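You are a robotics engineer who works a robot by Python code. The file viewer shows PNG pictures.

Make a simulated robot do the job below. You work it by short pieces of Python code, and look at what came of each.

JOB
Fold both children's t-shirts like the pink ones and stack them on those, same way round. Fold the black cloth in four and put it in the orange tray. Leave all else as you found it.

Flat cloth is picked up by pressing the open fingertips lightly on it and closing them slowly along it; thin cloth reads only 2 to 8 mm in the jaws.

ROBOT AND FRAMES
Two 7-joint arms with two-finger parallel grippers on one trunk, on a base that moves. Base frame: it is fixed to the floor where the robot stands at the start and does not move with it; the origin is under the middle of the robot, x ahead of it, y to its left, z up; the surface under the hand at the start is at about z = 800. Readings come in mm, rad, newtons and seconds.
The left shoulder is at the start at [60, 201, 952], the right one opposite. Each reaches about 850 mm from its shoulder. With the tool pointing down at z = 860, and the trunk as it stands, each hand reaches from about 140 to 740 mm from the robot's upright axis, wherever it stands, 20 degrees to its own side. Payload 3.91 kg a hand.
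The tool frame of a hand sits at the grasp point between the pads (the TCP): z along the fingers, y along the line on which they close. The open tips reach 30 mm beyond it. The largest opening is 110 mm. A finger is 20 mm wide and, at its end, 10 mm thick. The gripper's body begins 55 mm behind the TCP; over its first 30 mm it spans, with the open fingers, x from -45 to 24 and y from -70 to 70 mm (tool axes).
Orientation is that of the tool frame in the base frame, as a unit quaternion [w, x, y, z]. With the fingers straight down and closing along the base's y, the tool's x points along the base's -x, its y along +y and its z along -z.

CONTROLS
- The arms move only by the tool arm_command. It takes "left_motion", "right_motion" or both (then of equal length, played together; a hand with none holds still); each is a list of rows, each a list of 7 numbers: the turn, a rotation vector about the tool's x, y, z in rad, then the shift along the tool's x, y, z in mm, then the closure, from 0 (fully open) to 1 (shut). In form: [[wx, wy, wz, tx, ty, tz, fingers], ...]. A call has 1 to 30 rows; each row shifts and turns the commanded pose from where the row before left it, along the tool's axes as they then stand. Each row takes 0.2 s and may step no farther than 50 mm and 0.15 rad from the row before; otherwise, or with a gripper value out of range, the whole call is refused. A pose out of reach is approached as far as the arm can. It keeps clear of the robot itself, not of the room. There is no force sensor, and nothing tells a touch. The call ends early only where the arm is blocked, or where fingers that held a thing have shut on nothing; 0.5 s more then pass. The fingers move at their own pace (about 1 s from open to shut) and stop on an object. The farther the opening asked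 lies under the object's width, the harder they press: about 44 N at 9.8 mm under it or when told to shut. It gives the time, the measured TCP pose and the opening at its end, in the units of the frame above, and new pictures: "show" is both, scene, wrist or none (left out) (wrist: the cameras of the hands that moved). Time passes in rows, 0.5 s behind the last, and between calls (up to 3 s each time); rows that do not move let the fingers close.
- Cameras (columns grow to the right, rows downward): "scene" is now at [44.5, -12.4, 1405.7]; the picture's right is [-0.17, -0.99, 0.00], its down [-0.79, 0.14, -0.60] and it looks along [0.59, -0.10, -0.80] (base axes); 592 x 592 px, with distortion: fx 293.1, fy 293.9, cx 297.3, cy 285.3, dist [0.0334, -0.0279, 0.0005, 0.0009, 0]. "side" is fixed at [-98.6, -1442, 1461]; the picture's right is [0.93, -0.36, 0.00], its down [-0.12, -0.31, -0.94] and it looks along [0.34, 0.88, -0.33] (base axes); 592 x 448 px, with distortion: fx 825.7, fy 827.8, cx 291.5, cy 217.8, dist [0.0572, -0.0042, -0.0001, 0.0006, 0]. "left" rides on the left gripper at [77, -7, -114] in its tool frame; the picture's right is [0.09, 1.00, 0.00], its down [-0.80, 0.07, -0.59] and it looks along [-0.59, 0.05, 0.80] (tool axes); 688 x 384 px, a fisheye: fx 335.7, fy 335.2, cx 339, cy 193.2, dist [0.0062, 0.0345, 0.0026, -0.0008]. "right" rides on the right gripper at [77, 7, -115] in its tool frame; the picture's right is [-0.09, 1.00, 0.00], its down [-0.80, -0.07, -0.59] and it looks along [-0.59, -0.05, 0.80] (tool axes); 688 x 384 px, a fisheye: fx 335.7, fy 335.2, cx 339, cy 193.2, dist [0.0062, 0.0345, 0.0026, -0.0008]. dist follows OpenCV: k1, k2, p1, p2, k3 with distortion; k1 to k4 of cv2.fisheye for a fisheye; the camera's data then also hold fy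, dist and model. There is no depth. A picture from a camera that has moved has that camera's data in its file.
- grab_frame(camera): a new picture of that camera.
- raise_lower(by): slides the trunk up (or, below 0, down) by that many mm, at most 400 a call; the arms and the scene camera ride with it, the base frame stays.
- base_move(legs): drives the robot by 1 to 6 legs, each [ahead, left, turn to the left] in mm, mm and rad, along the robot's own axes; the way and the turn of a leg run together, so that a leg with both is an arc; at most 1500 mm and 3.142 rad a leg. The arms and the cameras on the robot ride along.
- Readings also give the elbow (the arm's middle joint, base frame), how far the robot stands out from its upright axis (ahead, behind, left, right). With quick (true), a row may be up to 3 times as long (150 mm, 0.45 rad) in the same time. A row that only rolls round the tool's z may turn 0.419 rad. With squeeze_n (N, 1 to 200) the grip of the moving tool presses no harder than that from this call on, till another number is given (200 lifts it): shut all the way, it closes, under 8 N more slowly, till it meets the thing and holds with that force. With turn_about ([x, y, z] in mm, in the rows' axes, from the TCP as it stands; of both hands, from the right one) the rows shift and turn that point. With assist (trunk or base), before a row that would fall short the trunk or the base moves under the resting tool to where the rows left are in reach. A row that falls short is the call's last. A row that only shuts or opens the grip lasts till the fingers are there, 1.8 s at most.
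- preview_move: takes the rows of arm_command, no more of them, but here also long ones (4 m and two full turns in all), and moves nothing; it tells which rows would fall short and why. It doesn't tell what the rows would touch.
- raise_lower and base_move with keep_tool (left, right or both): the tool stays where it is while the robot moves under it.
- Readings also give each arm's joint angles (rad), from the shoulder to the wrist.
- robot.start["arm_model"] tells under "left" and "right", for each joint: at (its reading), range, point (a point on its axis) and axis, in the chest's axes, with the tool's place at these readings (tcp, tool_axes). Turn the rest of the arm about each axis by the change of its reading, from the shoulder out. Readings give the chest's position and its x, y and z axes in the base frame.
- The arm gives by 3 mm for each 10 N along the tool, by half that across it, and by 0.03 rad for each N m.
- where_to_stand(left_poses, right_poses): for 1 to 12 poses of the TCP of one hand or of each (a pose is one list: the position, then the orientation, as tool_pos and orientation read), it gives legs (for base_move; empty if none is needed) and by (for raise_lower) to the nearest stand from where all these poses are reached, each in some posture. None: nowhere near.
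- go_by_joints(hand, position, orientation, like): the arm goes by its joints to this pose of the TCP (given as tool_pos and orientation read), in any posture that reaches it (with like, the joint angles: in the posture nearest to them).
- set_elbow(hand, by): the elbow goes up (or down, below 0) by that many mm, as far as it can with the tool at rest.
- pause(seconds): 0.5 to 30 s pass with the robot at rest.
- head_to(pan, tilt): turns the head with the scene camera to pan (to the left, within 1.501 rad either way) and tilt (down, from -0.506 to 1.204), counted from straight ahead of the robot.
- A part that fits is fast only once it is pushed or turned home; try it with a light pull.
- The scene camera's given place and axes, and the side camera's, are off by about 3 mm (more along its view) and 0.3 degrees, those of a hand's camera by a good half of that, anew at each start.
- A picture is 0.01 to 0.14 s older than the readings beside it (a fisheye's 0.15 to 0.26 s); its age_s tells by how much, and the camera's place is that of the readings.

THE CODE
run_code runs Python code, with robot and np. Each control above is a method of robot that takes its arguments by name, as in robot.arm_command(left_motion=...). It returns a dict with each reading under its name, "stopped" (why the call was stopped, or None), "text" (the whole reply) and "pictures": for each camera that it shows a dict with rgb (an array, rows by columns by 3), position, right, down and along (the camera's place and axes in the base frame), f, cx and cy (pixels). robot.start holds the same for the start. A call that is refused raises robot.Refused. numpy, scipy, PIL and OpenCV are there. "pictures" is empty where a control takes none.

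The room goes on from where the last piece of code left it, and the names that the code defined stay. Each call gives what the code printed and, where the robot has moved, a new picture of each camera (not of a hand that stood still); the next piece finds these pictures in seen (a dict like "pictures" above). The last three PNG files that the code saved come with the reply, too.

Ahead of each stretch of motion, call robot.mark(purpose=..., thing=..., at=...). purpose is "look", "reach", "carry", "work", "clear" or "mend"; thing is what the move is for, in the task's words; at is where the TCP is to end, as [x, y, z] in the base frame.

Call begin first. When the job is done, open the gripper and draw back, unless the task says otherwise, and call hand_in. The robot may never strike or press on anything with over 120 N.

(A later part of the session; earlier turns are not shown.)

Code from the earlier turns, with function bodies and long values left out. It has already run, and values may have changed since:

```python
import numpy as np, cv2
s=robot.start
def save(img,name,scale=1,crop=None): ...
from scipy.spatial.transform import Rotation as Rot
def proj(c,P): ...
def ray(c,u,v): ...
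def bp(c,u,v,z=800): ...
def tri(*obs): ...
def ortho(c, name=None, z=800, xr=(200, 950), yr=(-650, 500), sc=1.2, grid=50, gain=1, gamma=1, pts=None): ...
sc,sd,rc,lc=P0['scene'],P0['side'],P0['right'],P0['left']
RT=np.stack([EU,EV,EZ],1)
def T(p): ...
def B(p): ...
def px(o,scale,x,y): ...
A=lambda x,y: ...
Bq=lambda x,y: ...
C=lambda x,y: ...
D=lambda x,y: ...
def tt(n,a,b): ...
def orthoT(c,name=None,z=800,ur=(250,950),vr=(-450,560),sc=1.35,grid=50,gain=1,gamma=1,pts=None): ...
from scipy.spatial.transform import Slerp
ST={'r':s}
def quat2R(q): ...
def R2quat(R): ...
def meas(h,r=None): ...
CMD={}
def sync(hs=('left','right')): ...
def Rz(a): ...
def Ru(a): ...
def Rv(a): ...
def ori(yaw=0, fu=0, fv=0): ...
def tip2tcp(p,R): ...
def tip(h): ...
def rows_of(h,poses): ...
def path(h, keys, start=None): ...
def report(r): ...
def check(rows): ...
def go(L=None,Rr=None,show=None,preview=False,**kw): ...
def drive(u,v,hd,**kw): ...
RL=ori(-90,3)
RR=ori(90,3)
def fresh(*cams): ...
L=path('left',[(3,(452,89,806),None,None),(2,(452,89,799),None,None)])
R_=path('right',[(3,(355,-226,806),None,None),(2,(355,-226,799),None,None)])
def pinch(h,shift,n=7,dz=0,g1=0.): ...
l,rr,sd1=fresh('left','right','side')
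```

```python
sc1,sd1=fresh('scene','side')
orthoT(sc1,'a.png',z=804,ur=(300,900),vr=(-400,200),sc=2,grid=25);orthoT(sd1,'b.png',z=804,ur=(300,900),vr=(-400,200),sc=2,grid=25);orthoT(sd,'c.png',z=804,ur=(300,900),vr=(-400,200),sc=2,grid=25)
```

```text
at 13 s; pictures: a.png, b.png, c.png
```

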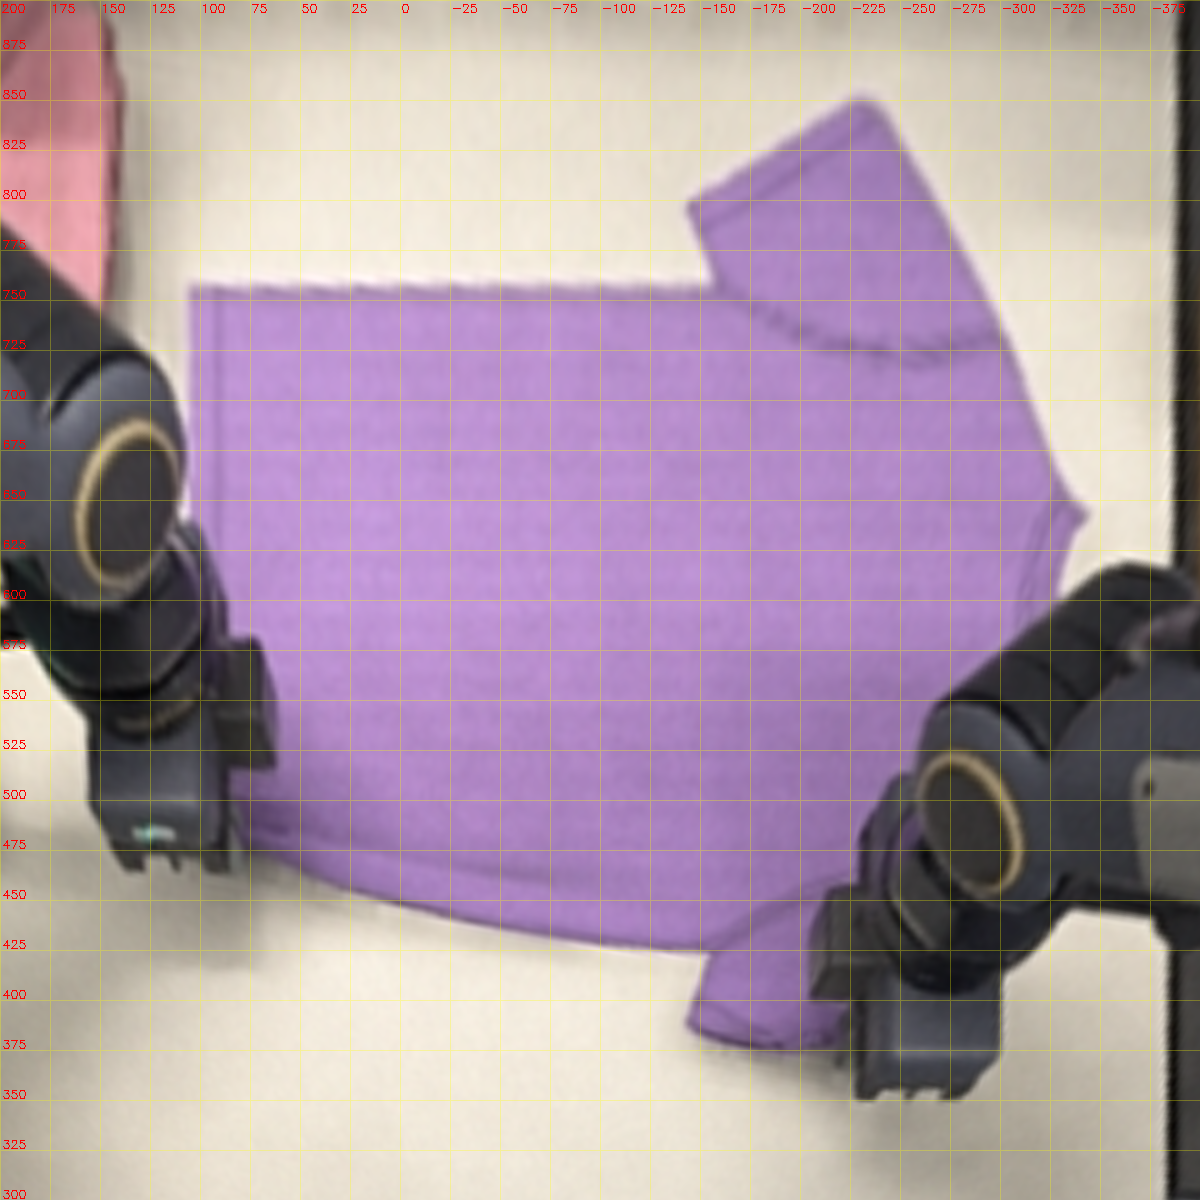

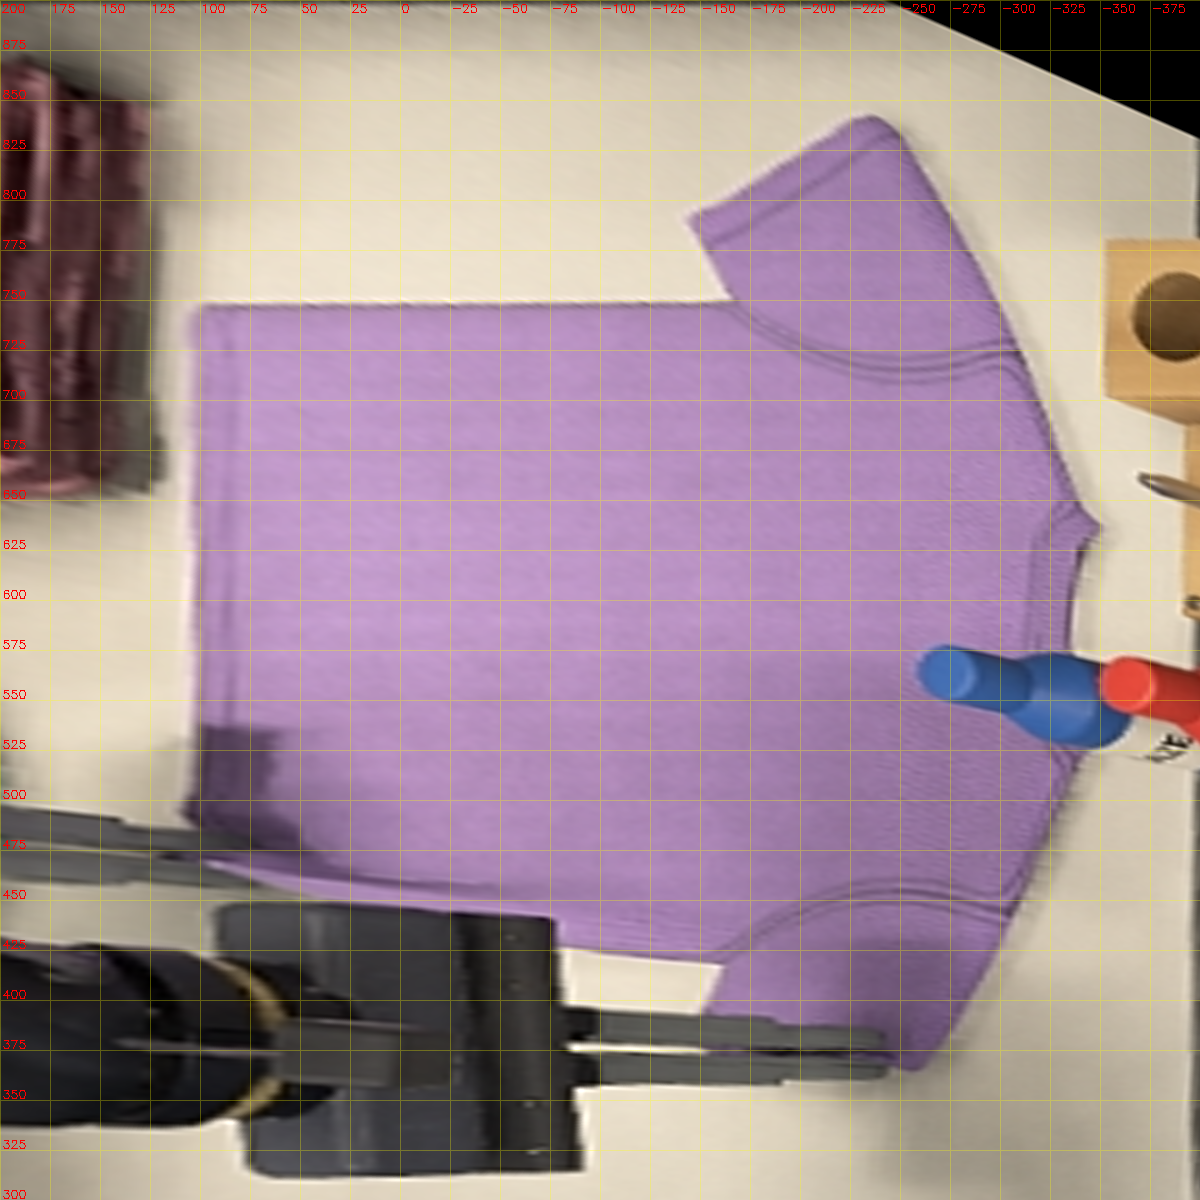

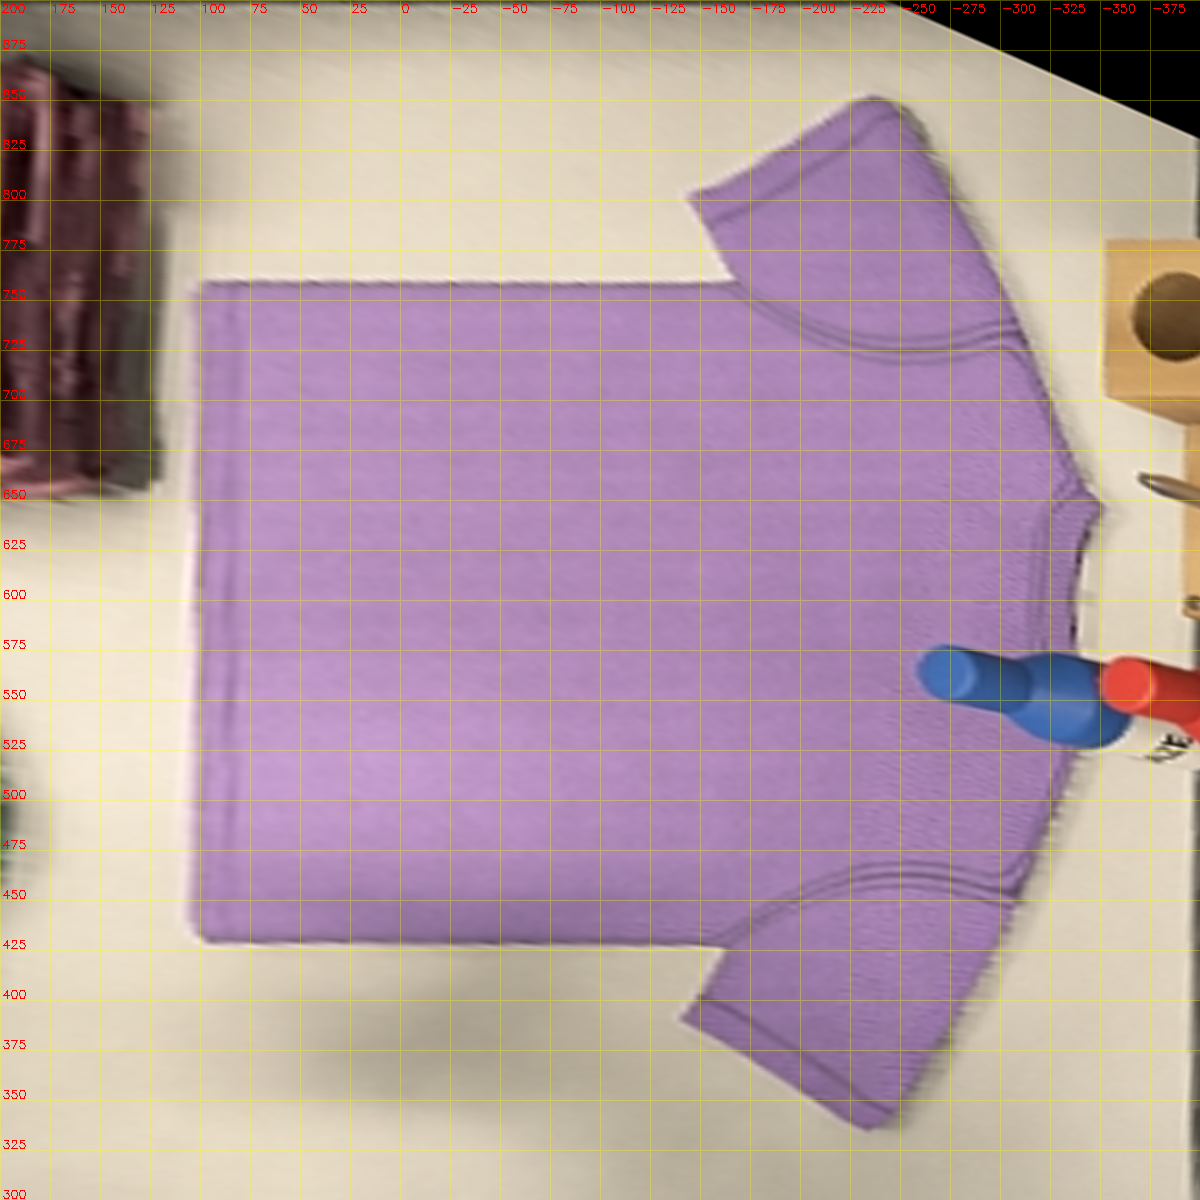

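```python
def arc(h,end,H,Rend,n):
    p,R,g=CMD[h];a=p+30*R[:,2];end=np.asarray(end,float);out=[]
    sl=Slerp([0,1],Rot.from_matrix([R,Rend]))
    for i in range(1,n+1):
        t=i/n; e=0.5*t+0.5*(1-np.cos(np.pi*t))/2
        k=(1-np.cos(np.pi*e))/2
        q=a+(end-a)*k+np.array([0,0,H*np.sin(np.pi*e)])
        Ri=sl(e).as_matrix();out.append((tip2tcp(q,Ri),Ri,g))
    return out
robot.mark(purpose='work',thing="purple t-shirt: fold the near side in",at=B([545,89,843]).tolist())
L=arc('left',(524,89,822),24,ori(-90,-42),16);R_=arc('right',(616,-226,826),88,ori(90,-28),16)
go(L,R_,preview=True)
r=go(L,R_)
sc1,sd1=fresh('scene','side')
save(sd1['rgb'],'c.png',4,(260,200,580,420));orthoT(sc1,'a.png',z=808,ur=(400,900),vr=(-400,200),sc=2,grid=25)
```

```text
left 16 rows; max (9.0, 0.063)
right 16 rows; max (32.0, 0.043)
every row is in reach
left tip [522.9  88.9 823. ] err [-1.1  0.   1. ] ang 0.004 w 3.6 elbow [ 410.4  200.4 1116. ] q [-0.04, 1.042, 0.201, 1.038, -0.291, 1.869, -1.19]
right tip [ 615.9 -226.2  827.2] err [-0.2 -0.2  1.2] ang 0.001 w 3.2 elbow [ 422.  -280.4 1099. ] q [-0.07, 1.115, 0.042, 0.705, -0.307, 1.848, -1.389]
base [ 63.8 -48.4] -0.1 chest z 951.4 t 17.1
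at 17 s; pictures: scene, right, left, side, c.png, a.png
```

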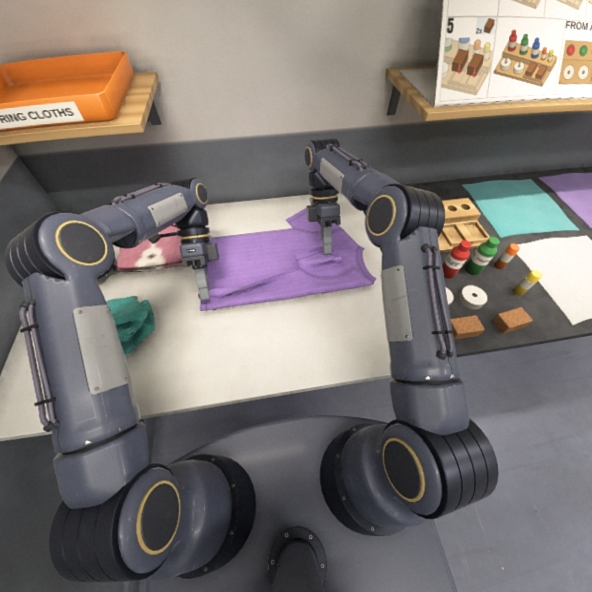

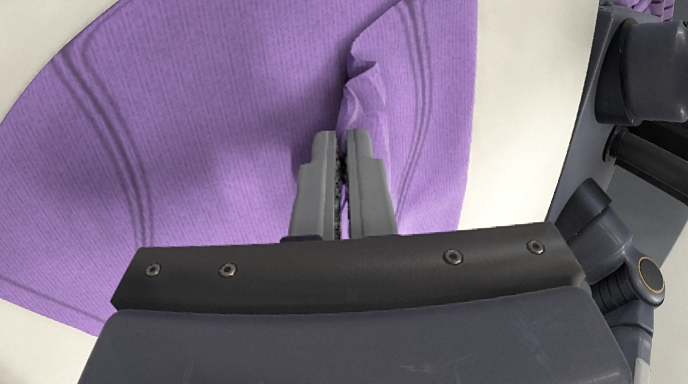

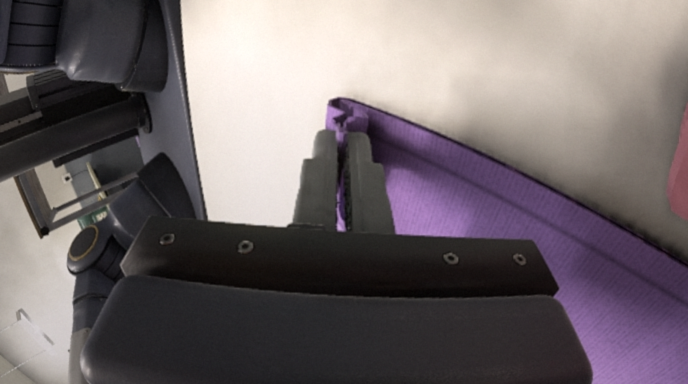

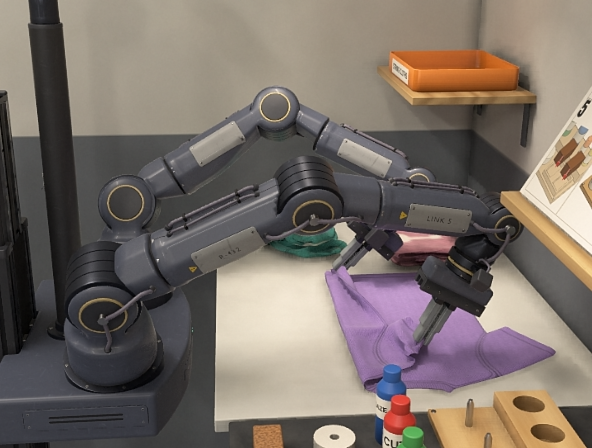

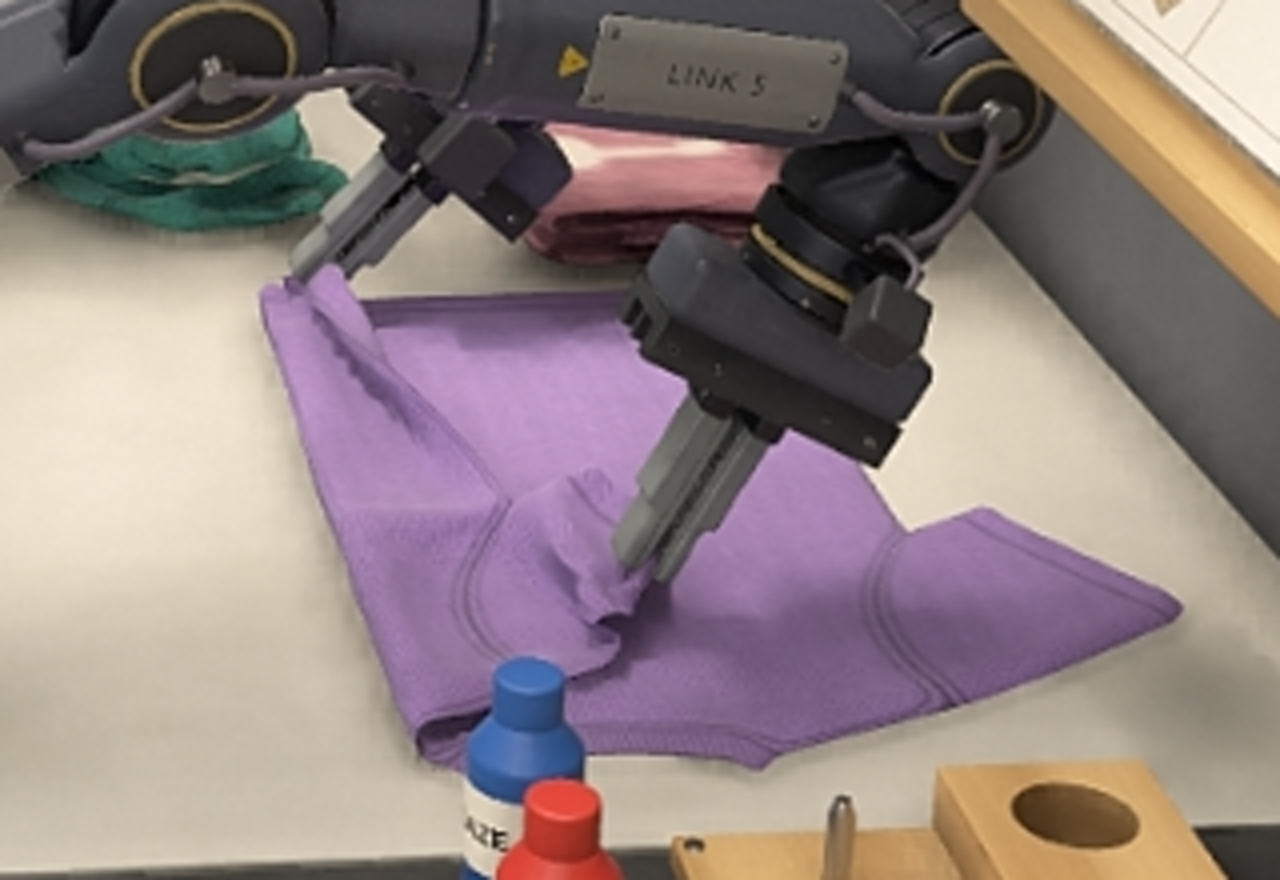

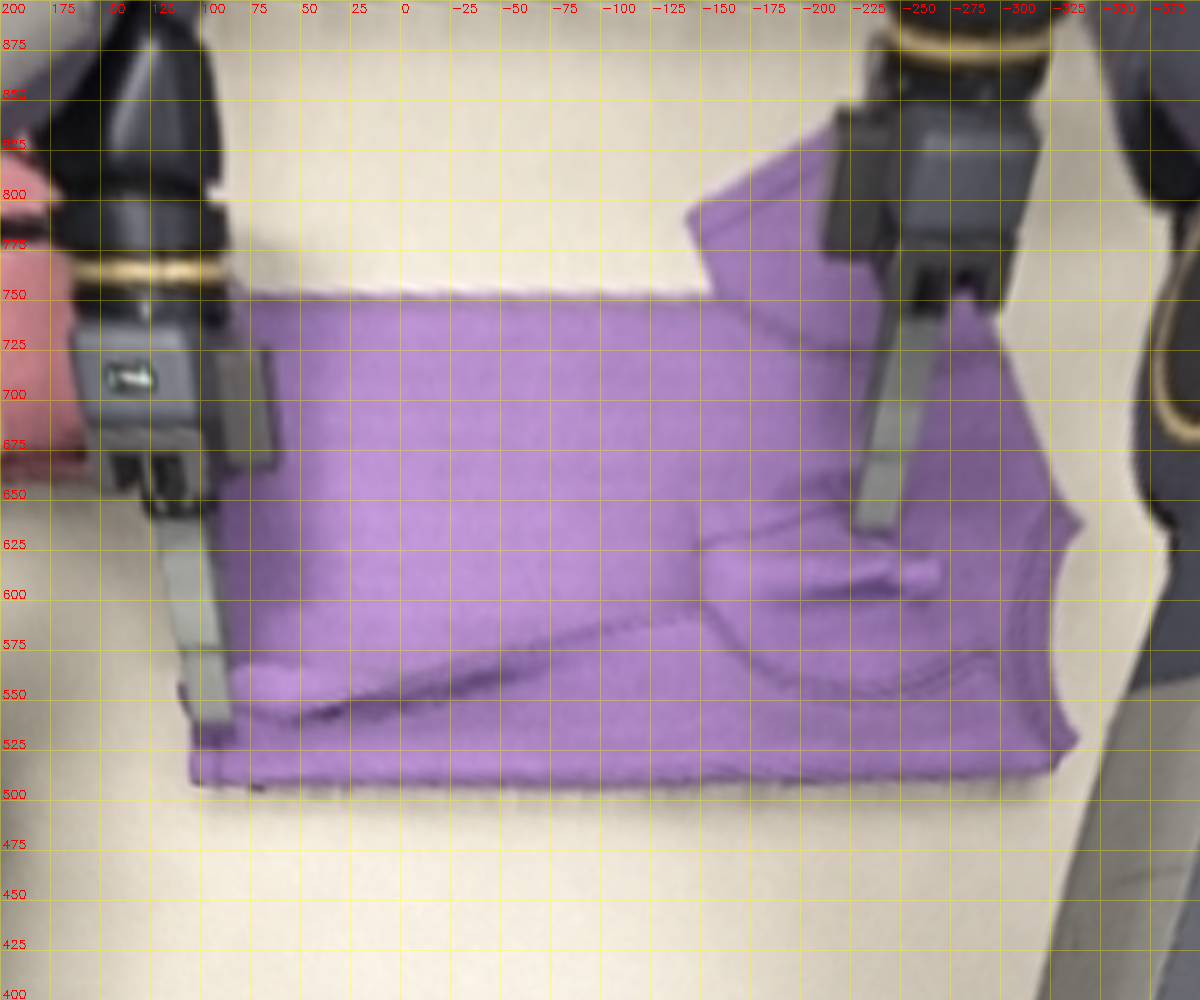

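```python
orthoT(sd1,'a.png',z=810,ur=(400,900),vr=(-400,200),sc=2,grid=25)
l,rr=fresh('left','right')
orthoT(l,'b.png',z=810,ur=(450,650),vr=(-20,160),sc=4,grid=10);orthoT(rr,'c.png',z=810,ur=(450,750),vr=(-360,-100),sc=3,grid=10)
```

```text
at 17 s; pictures: a.png, b.png, c.png
```

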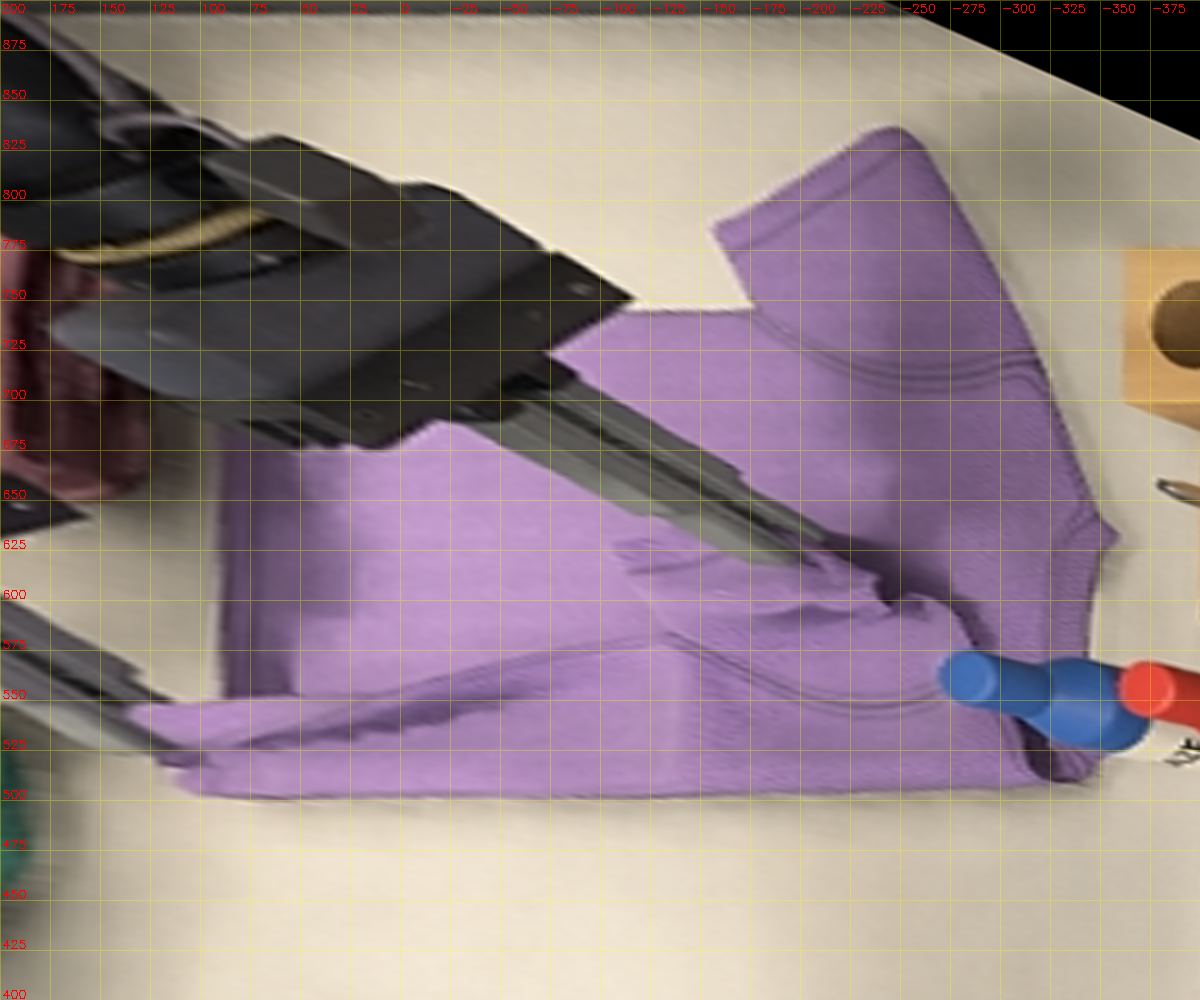

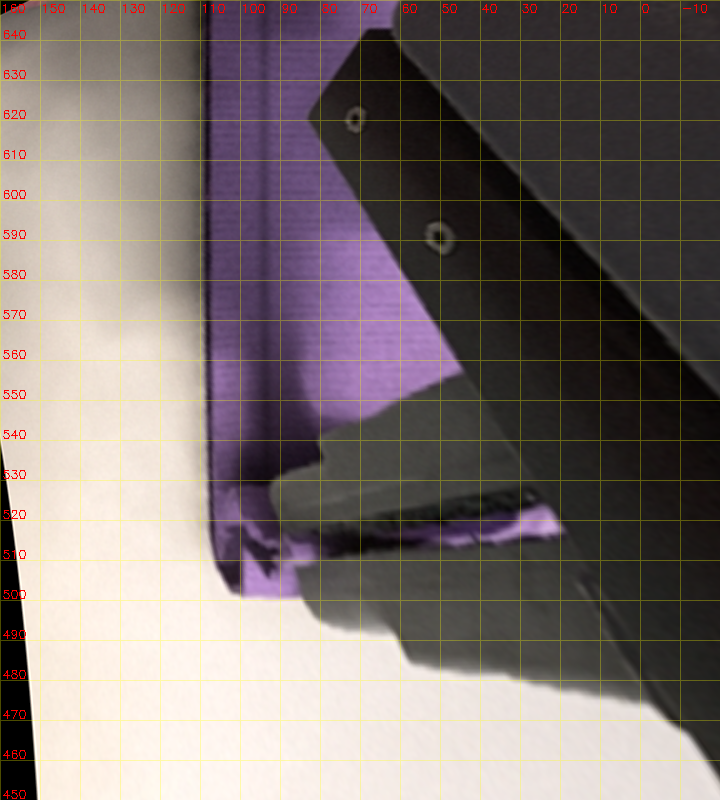

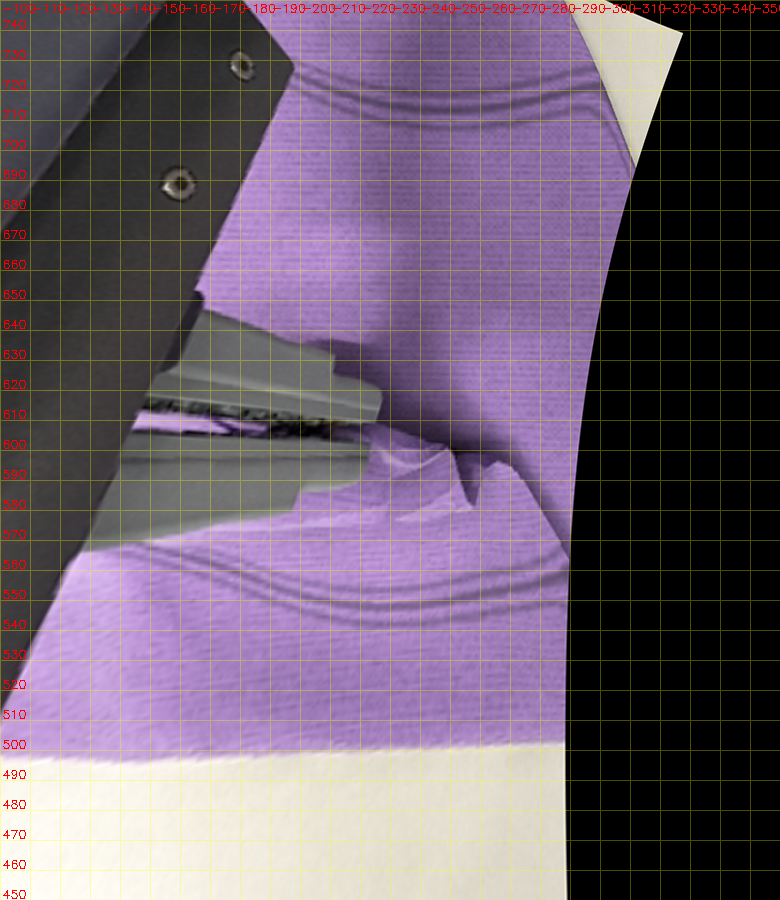

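```python
robot.mark(purpose='clear',thing="purple t-shirt",at=B([600,89,920]).tolist())
L=path('left',[(3,(517,89,823),None,None),(3,(517,89,825),None,22),(1,None,None,None),(4,(570,89,852),None,30),(4,(600,80,900),ori(-90,-15),45)])
R_=path('right',[(3,(598,-226,830),None,None),(3,(600,-226,826),None,22),(1,None,None,None),(4,(650,-226,850),ori(90,-16),30),(4,(670,-226,900),ori(90,0),45)])
go(L,R_,preview=True)
r=go(L,R_)
sc1,sd1=fresh('scene','side')
save(sd1['rgb'],'c.png',4,(260,200,580,420));orthoT(sc1,'a.png',z=808,ur=(400,900),vr=(-400,200),sc=2,grid=25)
```

```text
left 15 rows; max (19.7, 0.118)
right 15 rows; max (17.4, 0.07)
left hand would fall short: row 11 (row 11: joint 6 at its end (1 is at the shoulder); short by 14.0 mm and 0.0 rad; another posture of the arm reaches the last pose; with assist the robot looks for a place from which the rows are in reach)
left tip [557.5  89.1 845.5] err [-30.2   9.1 -61.2] ang 0.470 w 30.8 elbow [ 416.3  133.4 1112. ] q [-0.241, 1.133, -0.271, 0.787, 0.002, 2.002, -1.408]
right tip [ 650.5 -225.7  851.9] err [-11.3   0.2 -49.2] ang 0.277 w 30.4 elbow [ 408.3 -283.3 1124. ] q [-0.094, 1.031, 0.045, 0.737, -0.339, 1.698, -1.384]
base [ 63.8 -48.4] -0.1 chest z 951.6 t 20.0
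at 20 s; pictures: scene, right, left, side, c.png, a.png
```

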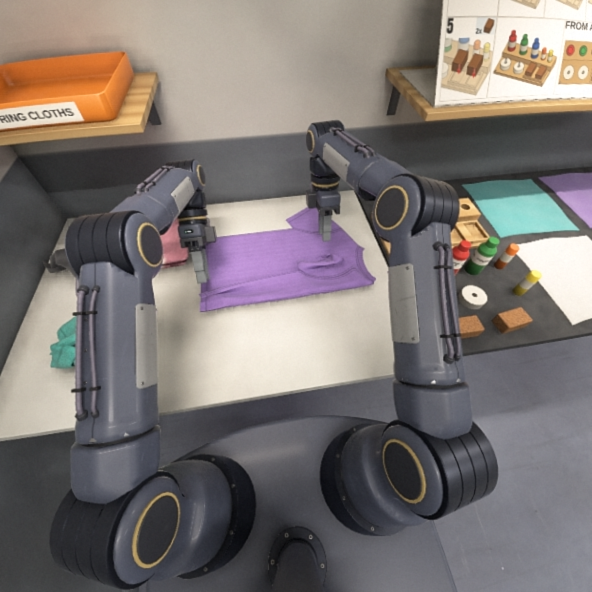

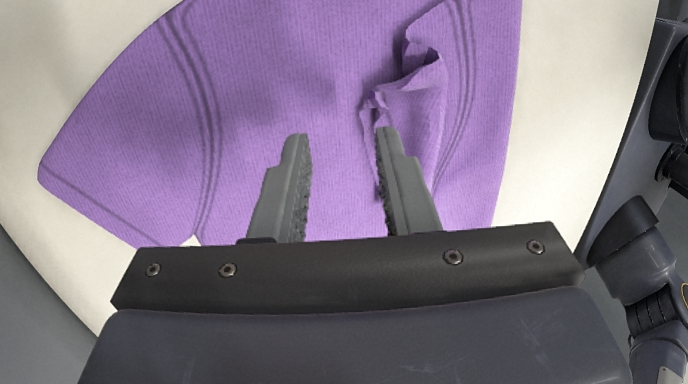

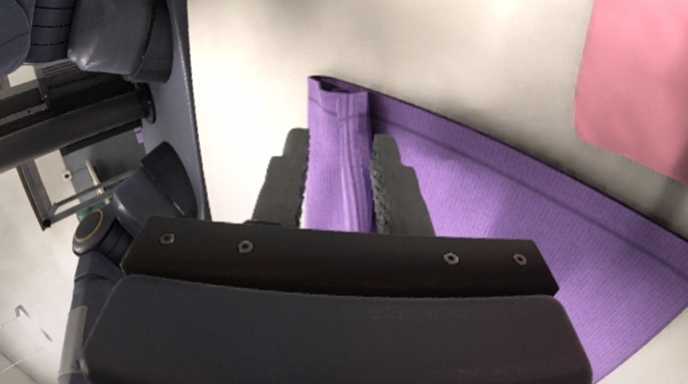

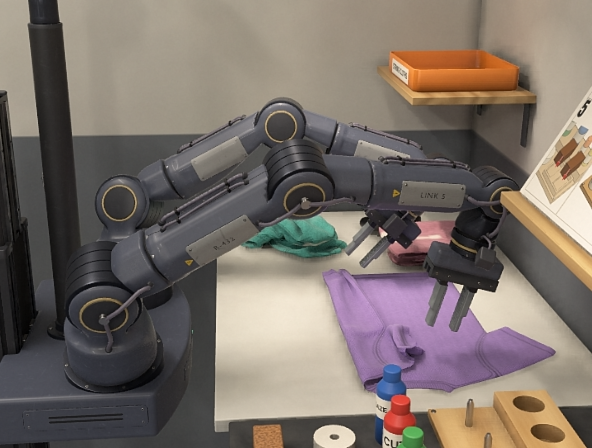

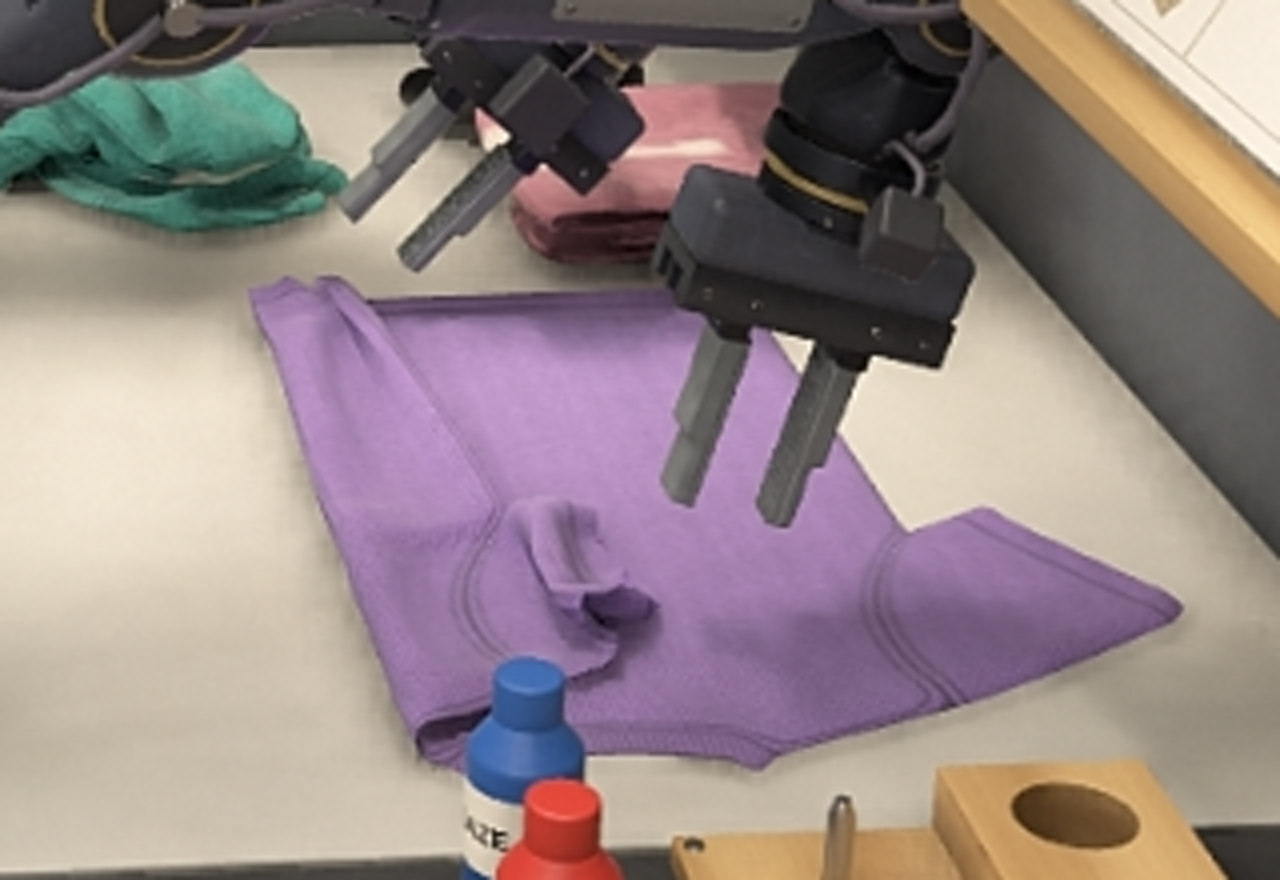

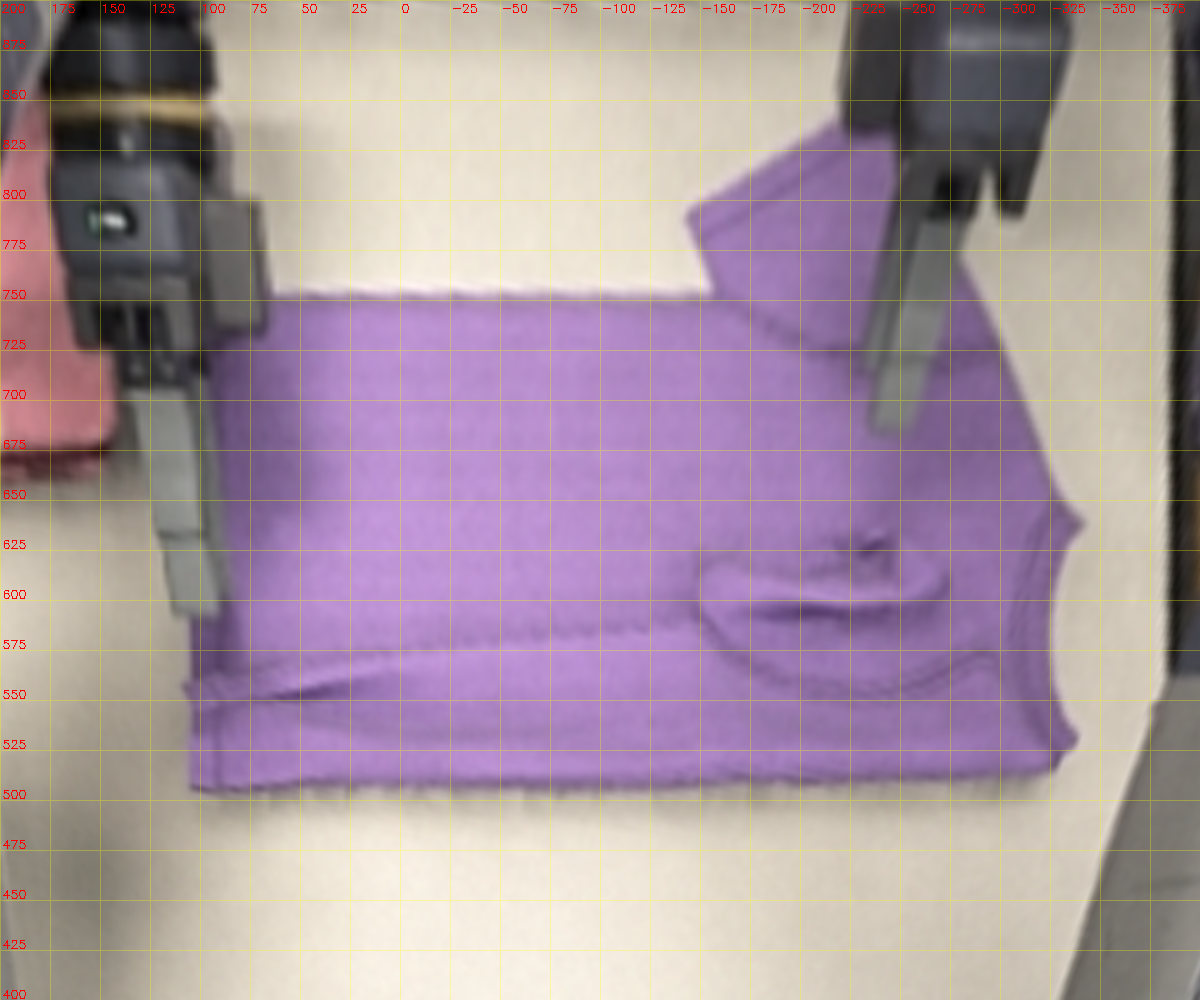

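```python
print(r['text'][:600])
sync(); CMD['left']=CMD['left'][:2]+(30,);CMD['right']=CMD['right'][:2]+(30,)
l,rr=fresh('left','right')
save(rr['rgb'],'a.png',5,(300,0,540,230));save(sd1['rgb'],'b.png',10,(360,310,450,380));save(l['rgb'],'c.png',5,(250,50,450,230))
```

```text
time_s: 20.0
left_tool_pos: [579.5, -75.6, 867.8]
left_orientation: [-0.287, 0.745, 0.563, -0.214]
left_gripper_width: 30.8
left_joint angles: [-0.241, 1.133, -0.271, 0.787, 0.002, 2.002, -1.408]
left_elbow: [437.0, 12.0, 1112.0]
left hand out of reach, approached as far as the arm can: row 11 (row 11: joint 6 at its end (1 is at the shoulder); short by 14.0 mm and 0.0 rad)
right_tool_pos: [569.5, -400.6, 880.8]
right_orientation: [-0.082, -0.595, 0.792, 0.111]
right_gripper_width: 30.4
right_joint angles: [-0.094, 1.031, 0.045, 0.737, -0.339, 1.698, -1.384]
right_elbow: [313.0, -386.0, 1124.0
at 20 s; pictures: a.png, b.png, c.png
```

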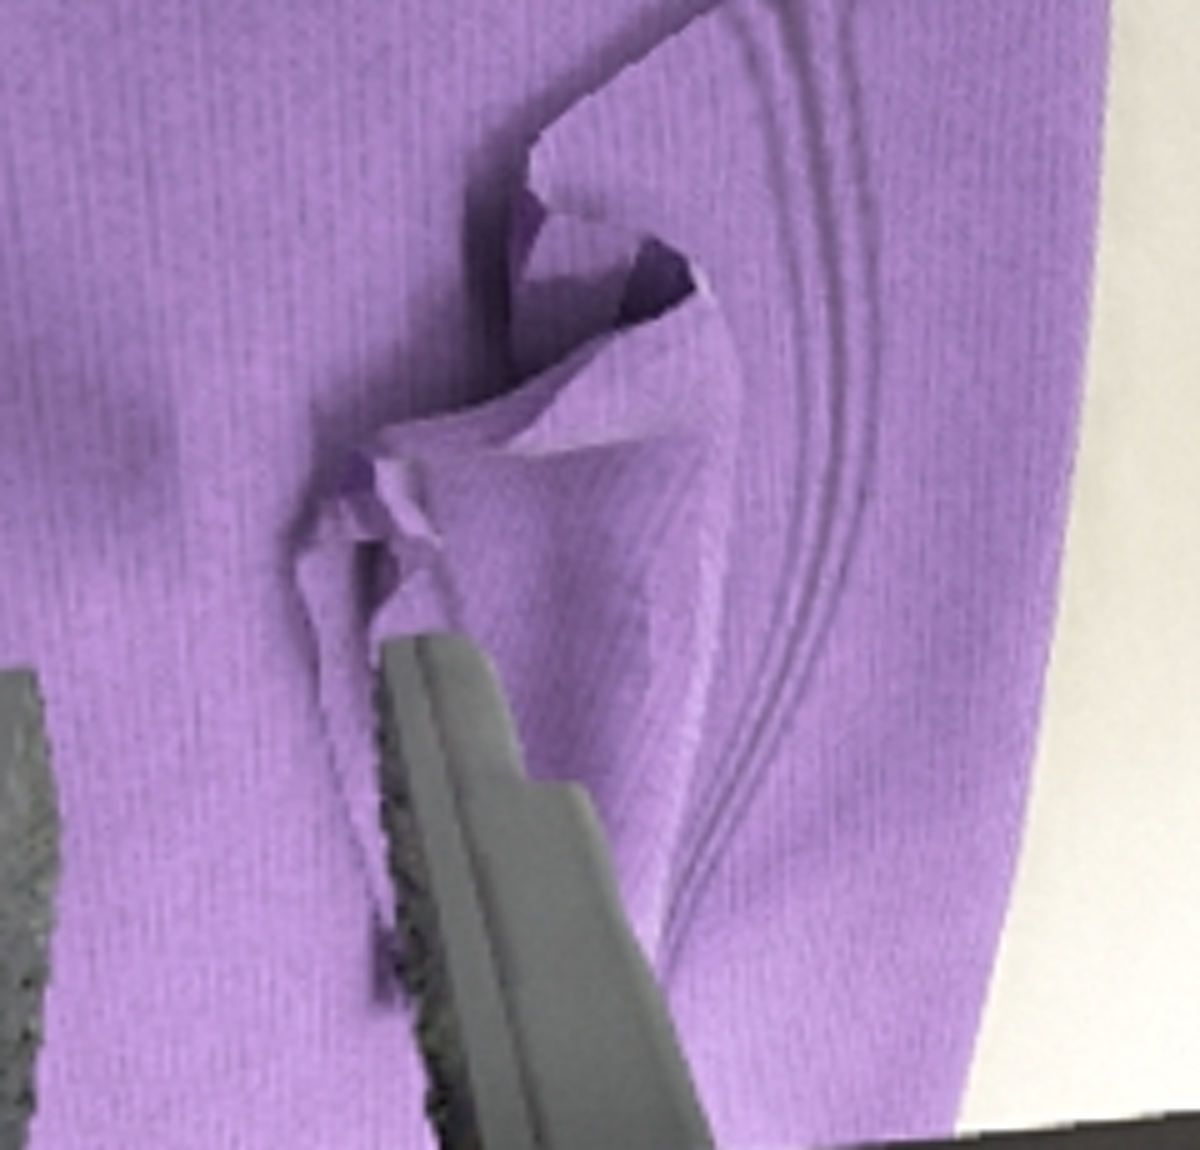

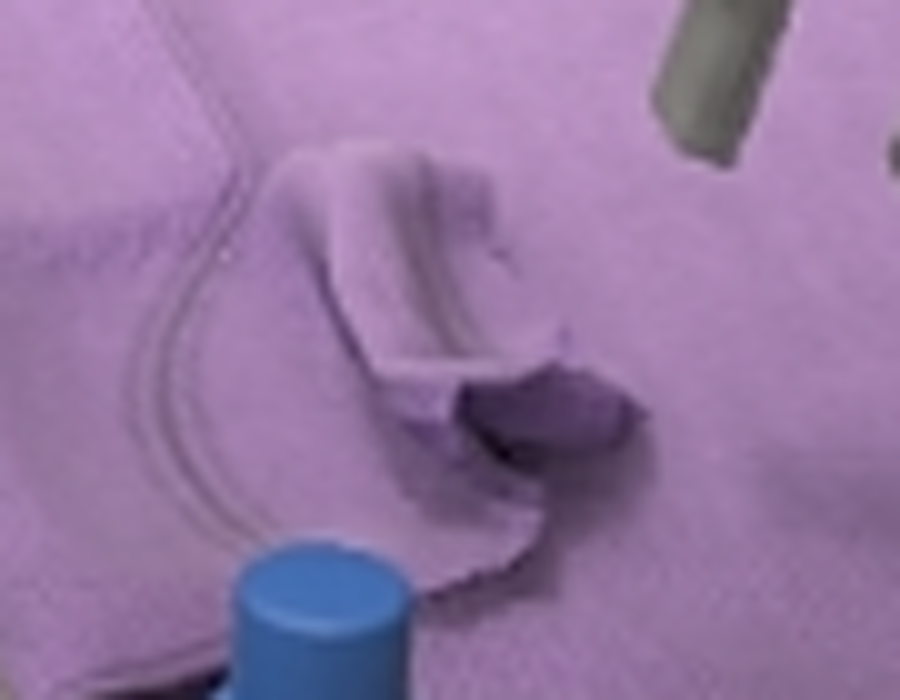

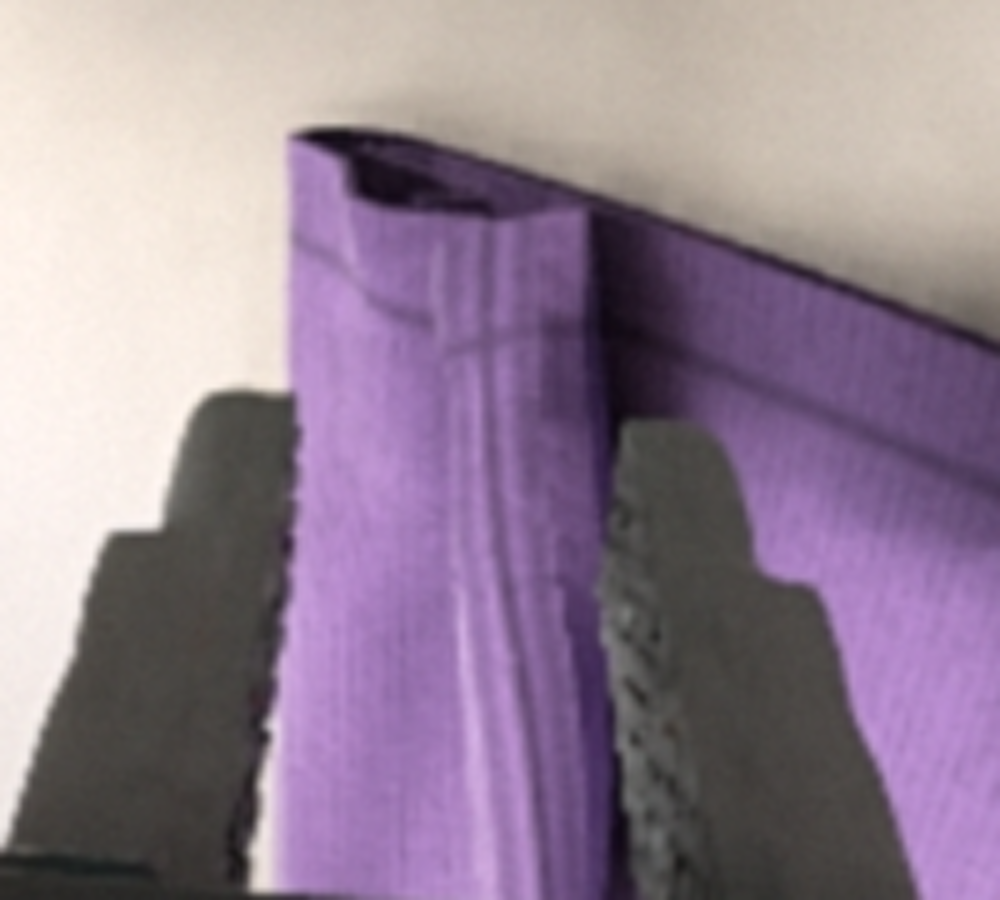

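```python
print(tri((sd,41,322),(sc,297.5,556)))
print('flange screw',tri((sd,149.5,341),(sc,388,424)))
for y in (-200,-220,-240,-260):
    o=[]
    for pxl in ((158,363),(159,402)):
        d=ray(sd,*pxl);t=(y-sd['position'][1])/d[1];o.append((sd['position']+t*d).round())
    print(o)
# robot kinematics for clearance checks
AM=s['arm_model']
def fk(h,q):
    m=AM[h];R=np.eye(3);t=np.zeros(3);pts=[]
    for i in range(7):
        p=np.array(m['point'][i]);a=np.array(m['axis'][i]);pts.append(R@p+t)
        Ri=Rot.from_rotvec(a/np.linalg.norm(a)*(q[i]-m['at'][i])).as_matrix()
        t=R@(p-Ri@p)+t;R=R@Ri
    return np.array(pts),R@np.array(m['tcp'])+t,R@np.array(m['tool_axes']).T
def chest(r=None):
    r=r or ST['r'];return np.array(r['chest position'])@RT,RT.T@np.array(r['chest axes'])
c,Rc=chest()
for h in('left','right'):
    pts,tcp,R=fk(h,ST['r'][h+'_joint angles']);print((pts@Rc.T+c).round(),(Rc@tcp+c).round(1),meas(h)[0].round(1))
def go(L=None,Rr=None,show=None,preview=False,force=False,**kw):
    pl={}
    if L is not None: pl['left']=L
    if Rr is not None: pl['right']=Rr
    n=len(next(iter(pl.values())))
    assert all(len(v)==n for v in pl.values()),[len(v) for v in pl.values()]
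    for h,v in pl.items():
        m=check(rows_of(h,v))
        if preview: print(h,n,'rows; max',m)
        elif not kw.get('quick'): assert m[0]<=50 and m[1]<=.15,(h,m)
    k=int(np.ceil(n/30));idx=list(range(n-1,-1,-k))[::-1]
    r=robot.preview_move(**{h+'_motion':rows_of(h,[v[i] for i in idx]) for h,v in pl.items()})
    if preview: print(r['text']);return r
    if 'every row is in reach' not in r['text'] and not force: raise RuntimeError(r['text'])
    for i in range(0,n,30):
        a={h+'_motion':rows_of(h,v[i:i+30]) for h,v in pl.items()}
        if show and i+30>=n: a['show']=show
        r=robot.arm_command(**a,**kw);ST['r']=r
        for h,v in pl.items(): CMD[h]=v[i:i+30][-1]
        if r.get('stopped') or 'out of reach' in r['text']:
            report(r);print([x for x in r['text'].split('\n') if 'row' in x or 'stop' in x]);sync(pl.keys());raise RuntimeError('ended early')
    report(r);return r
```

```text
(array([-25.9,  -1. , 779. ]), [7.9, 7.9])
flange screw (array([ 130.4, -199.4,  808.8]), [5.1, 5.1])
[array([ 137., -200.,  765.]), array([ 135., -200.,  690.])]
[array([ 133., -220.,  776.]), array([ 131., -220.,  702.])]
[array([ 130., -240.,  787.]), array([ 128., -240.,  715.])]
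[array([ 126., -260.,  798.]), array([ 124., -260.,  727.])]
[[  34.  106.  801.]
 [   4.  152.  952.]
 [  82.  195. 1000.]
 [ 265.  294. 1113.]
 [ 353.  333. 1085.]
 [ 539.  414. 1025.]
 [ 500.  390.  972.]] [424.1 341.9 871.4] [577.6  89.1 867.8]
[[ 190. -141.  801.]
 [ 219. -188.  952.]
 [ 298. -151. 1004.]
 [ 481.  -63. 1126.]
 [ 553.    4. 1112.]
 [ 707.  147. 1083.]
 [ 691.  137. 1016.]] [661.  118.2 885.4] [ 658.7 -225.8  880.8]
at 20 s; pictures: none, as the robot has not moved
```

```python
def chest(r=None):
    r=r or ST['r'];return np.array(r['chest position'])@RT,RT.T@np.array(r['chest axes']).T
robot.mark(purpose='work',thing="purple t-shirt: smooth the sleeve",at=B([675,-222,870]).tolist())
R_=path('right',[(4,(575,-220,848),ori(90,-14),0),(3,(560,-218,819),None,None),(3,(595,-219,814),None,None),(6,(668,-222,813.5),None,None),(3,(672,-226,850),ori(90,-5),None)])
L=path('left',[(8,(572,70,850),ori(-90,-2),90),(11,None,None,None)])
r=go(L,R_)
sc1,sd1=fresh('scene','side')
save(sd1['rgb'],'c.png',4,(260,200,580,420));orthoT(sc1,'a.png',z=808,ur=(400,900),vr=(-400,200),sc=2,grid=25)
```

```text
left tip [571.1  70.3 850.5] err [-0.8  0.5  0.5] ang 0.007 w 89.6 elbow [ 312.   152.1 1229. ] q [-0.463, 0.693, -0.311, 1.456, -0.147, 1.131, -1.288]
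right tip [ 671.  -225.7  849.3] err [-0.9  0.3 -0.7] ang 0.005 w 0.0 elbow [ 391.1 -292.5 1147. ] q [-0.098, 0.942, 0.047, 0.892, -0.374, 1.456, -1.353]
base [ 63.8 -48.4] -0.1 chest z 951.6 t 24.2
at 24 s; pictures: scene, right, left, side, c.png, a.png
```

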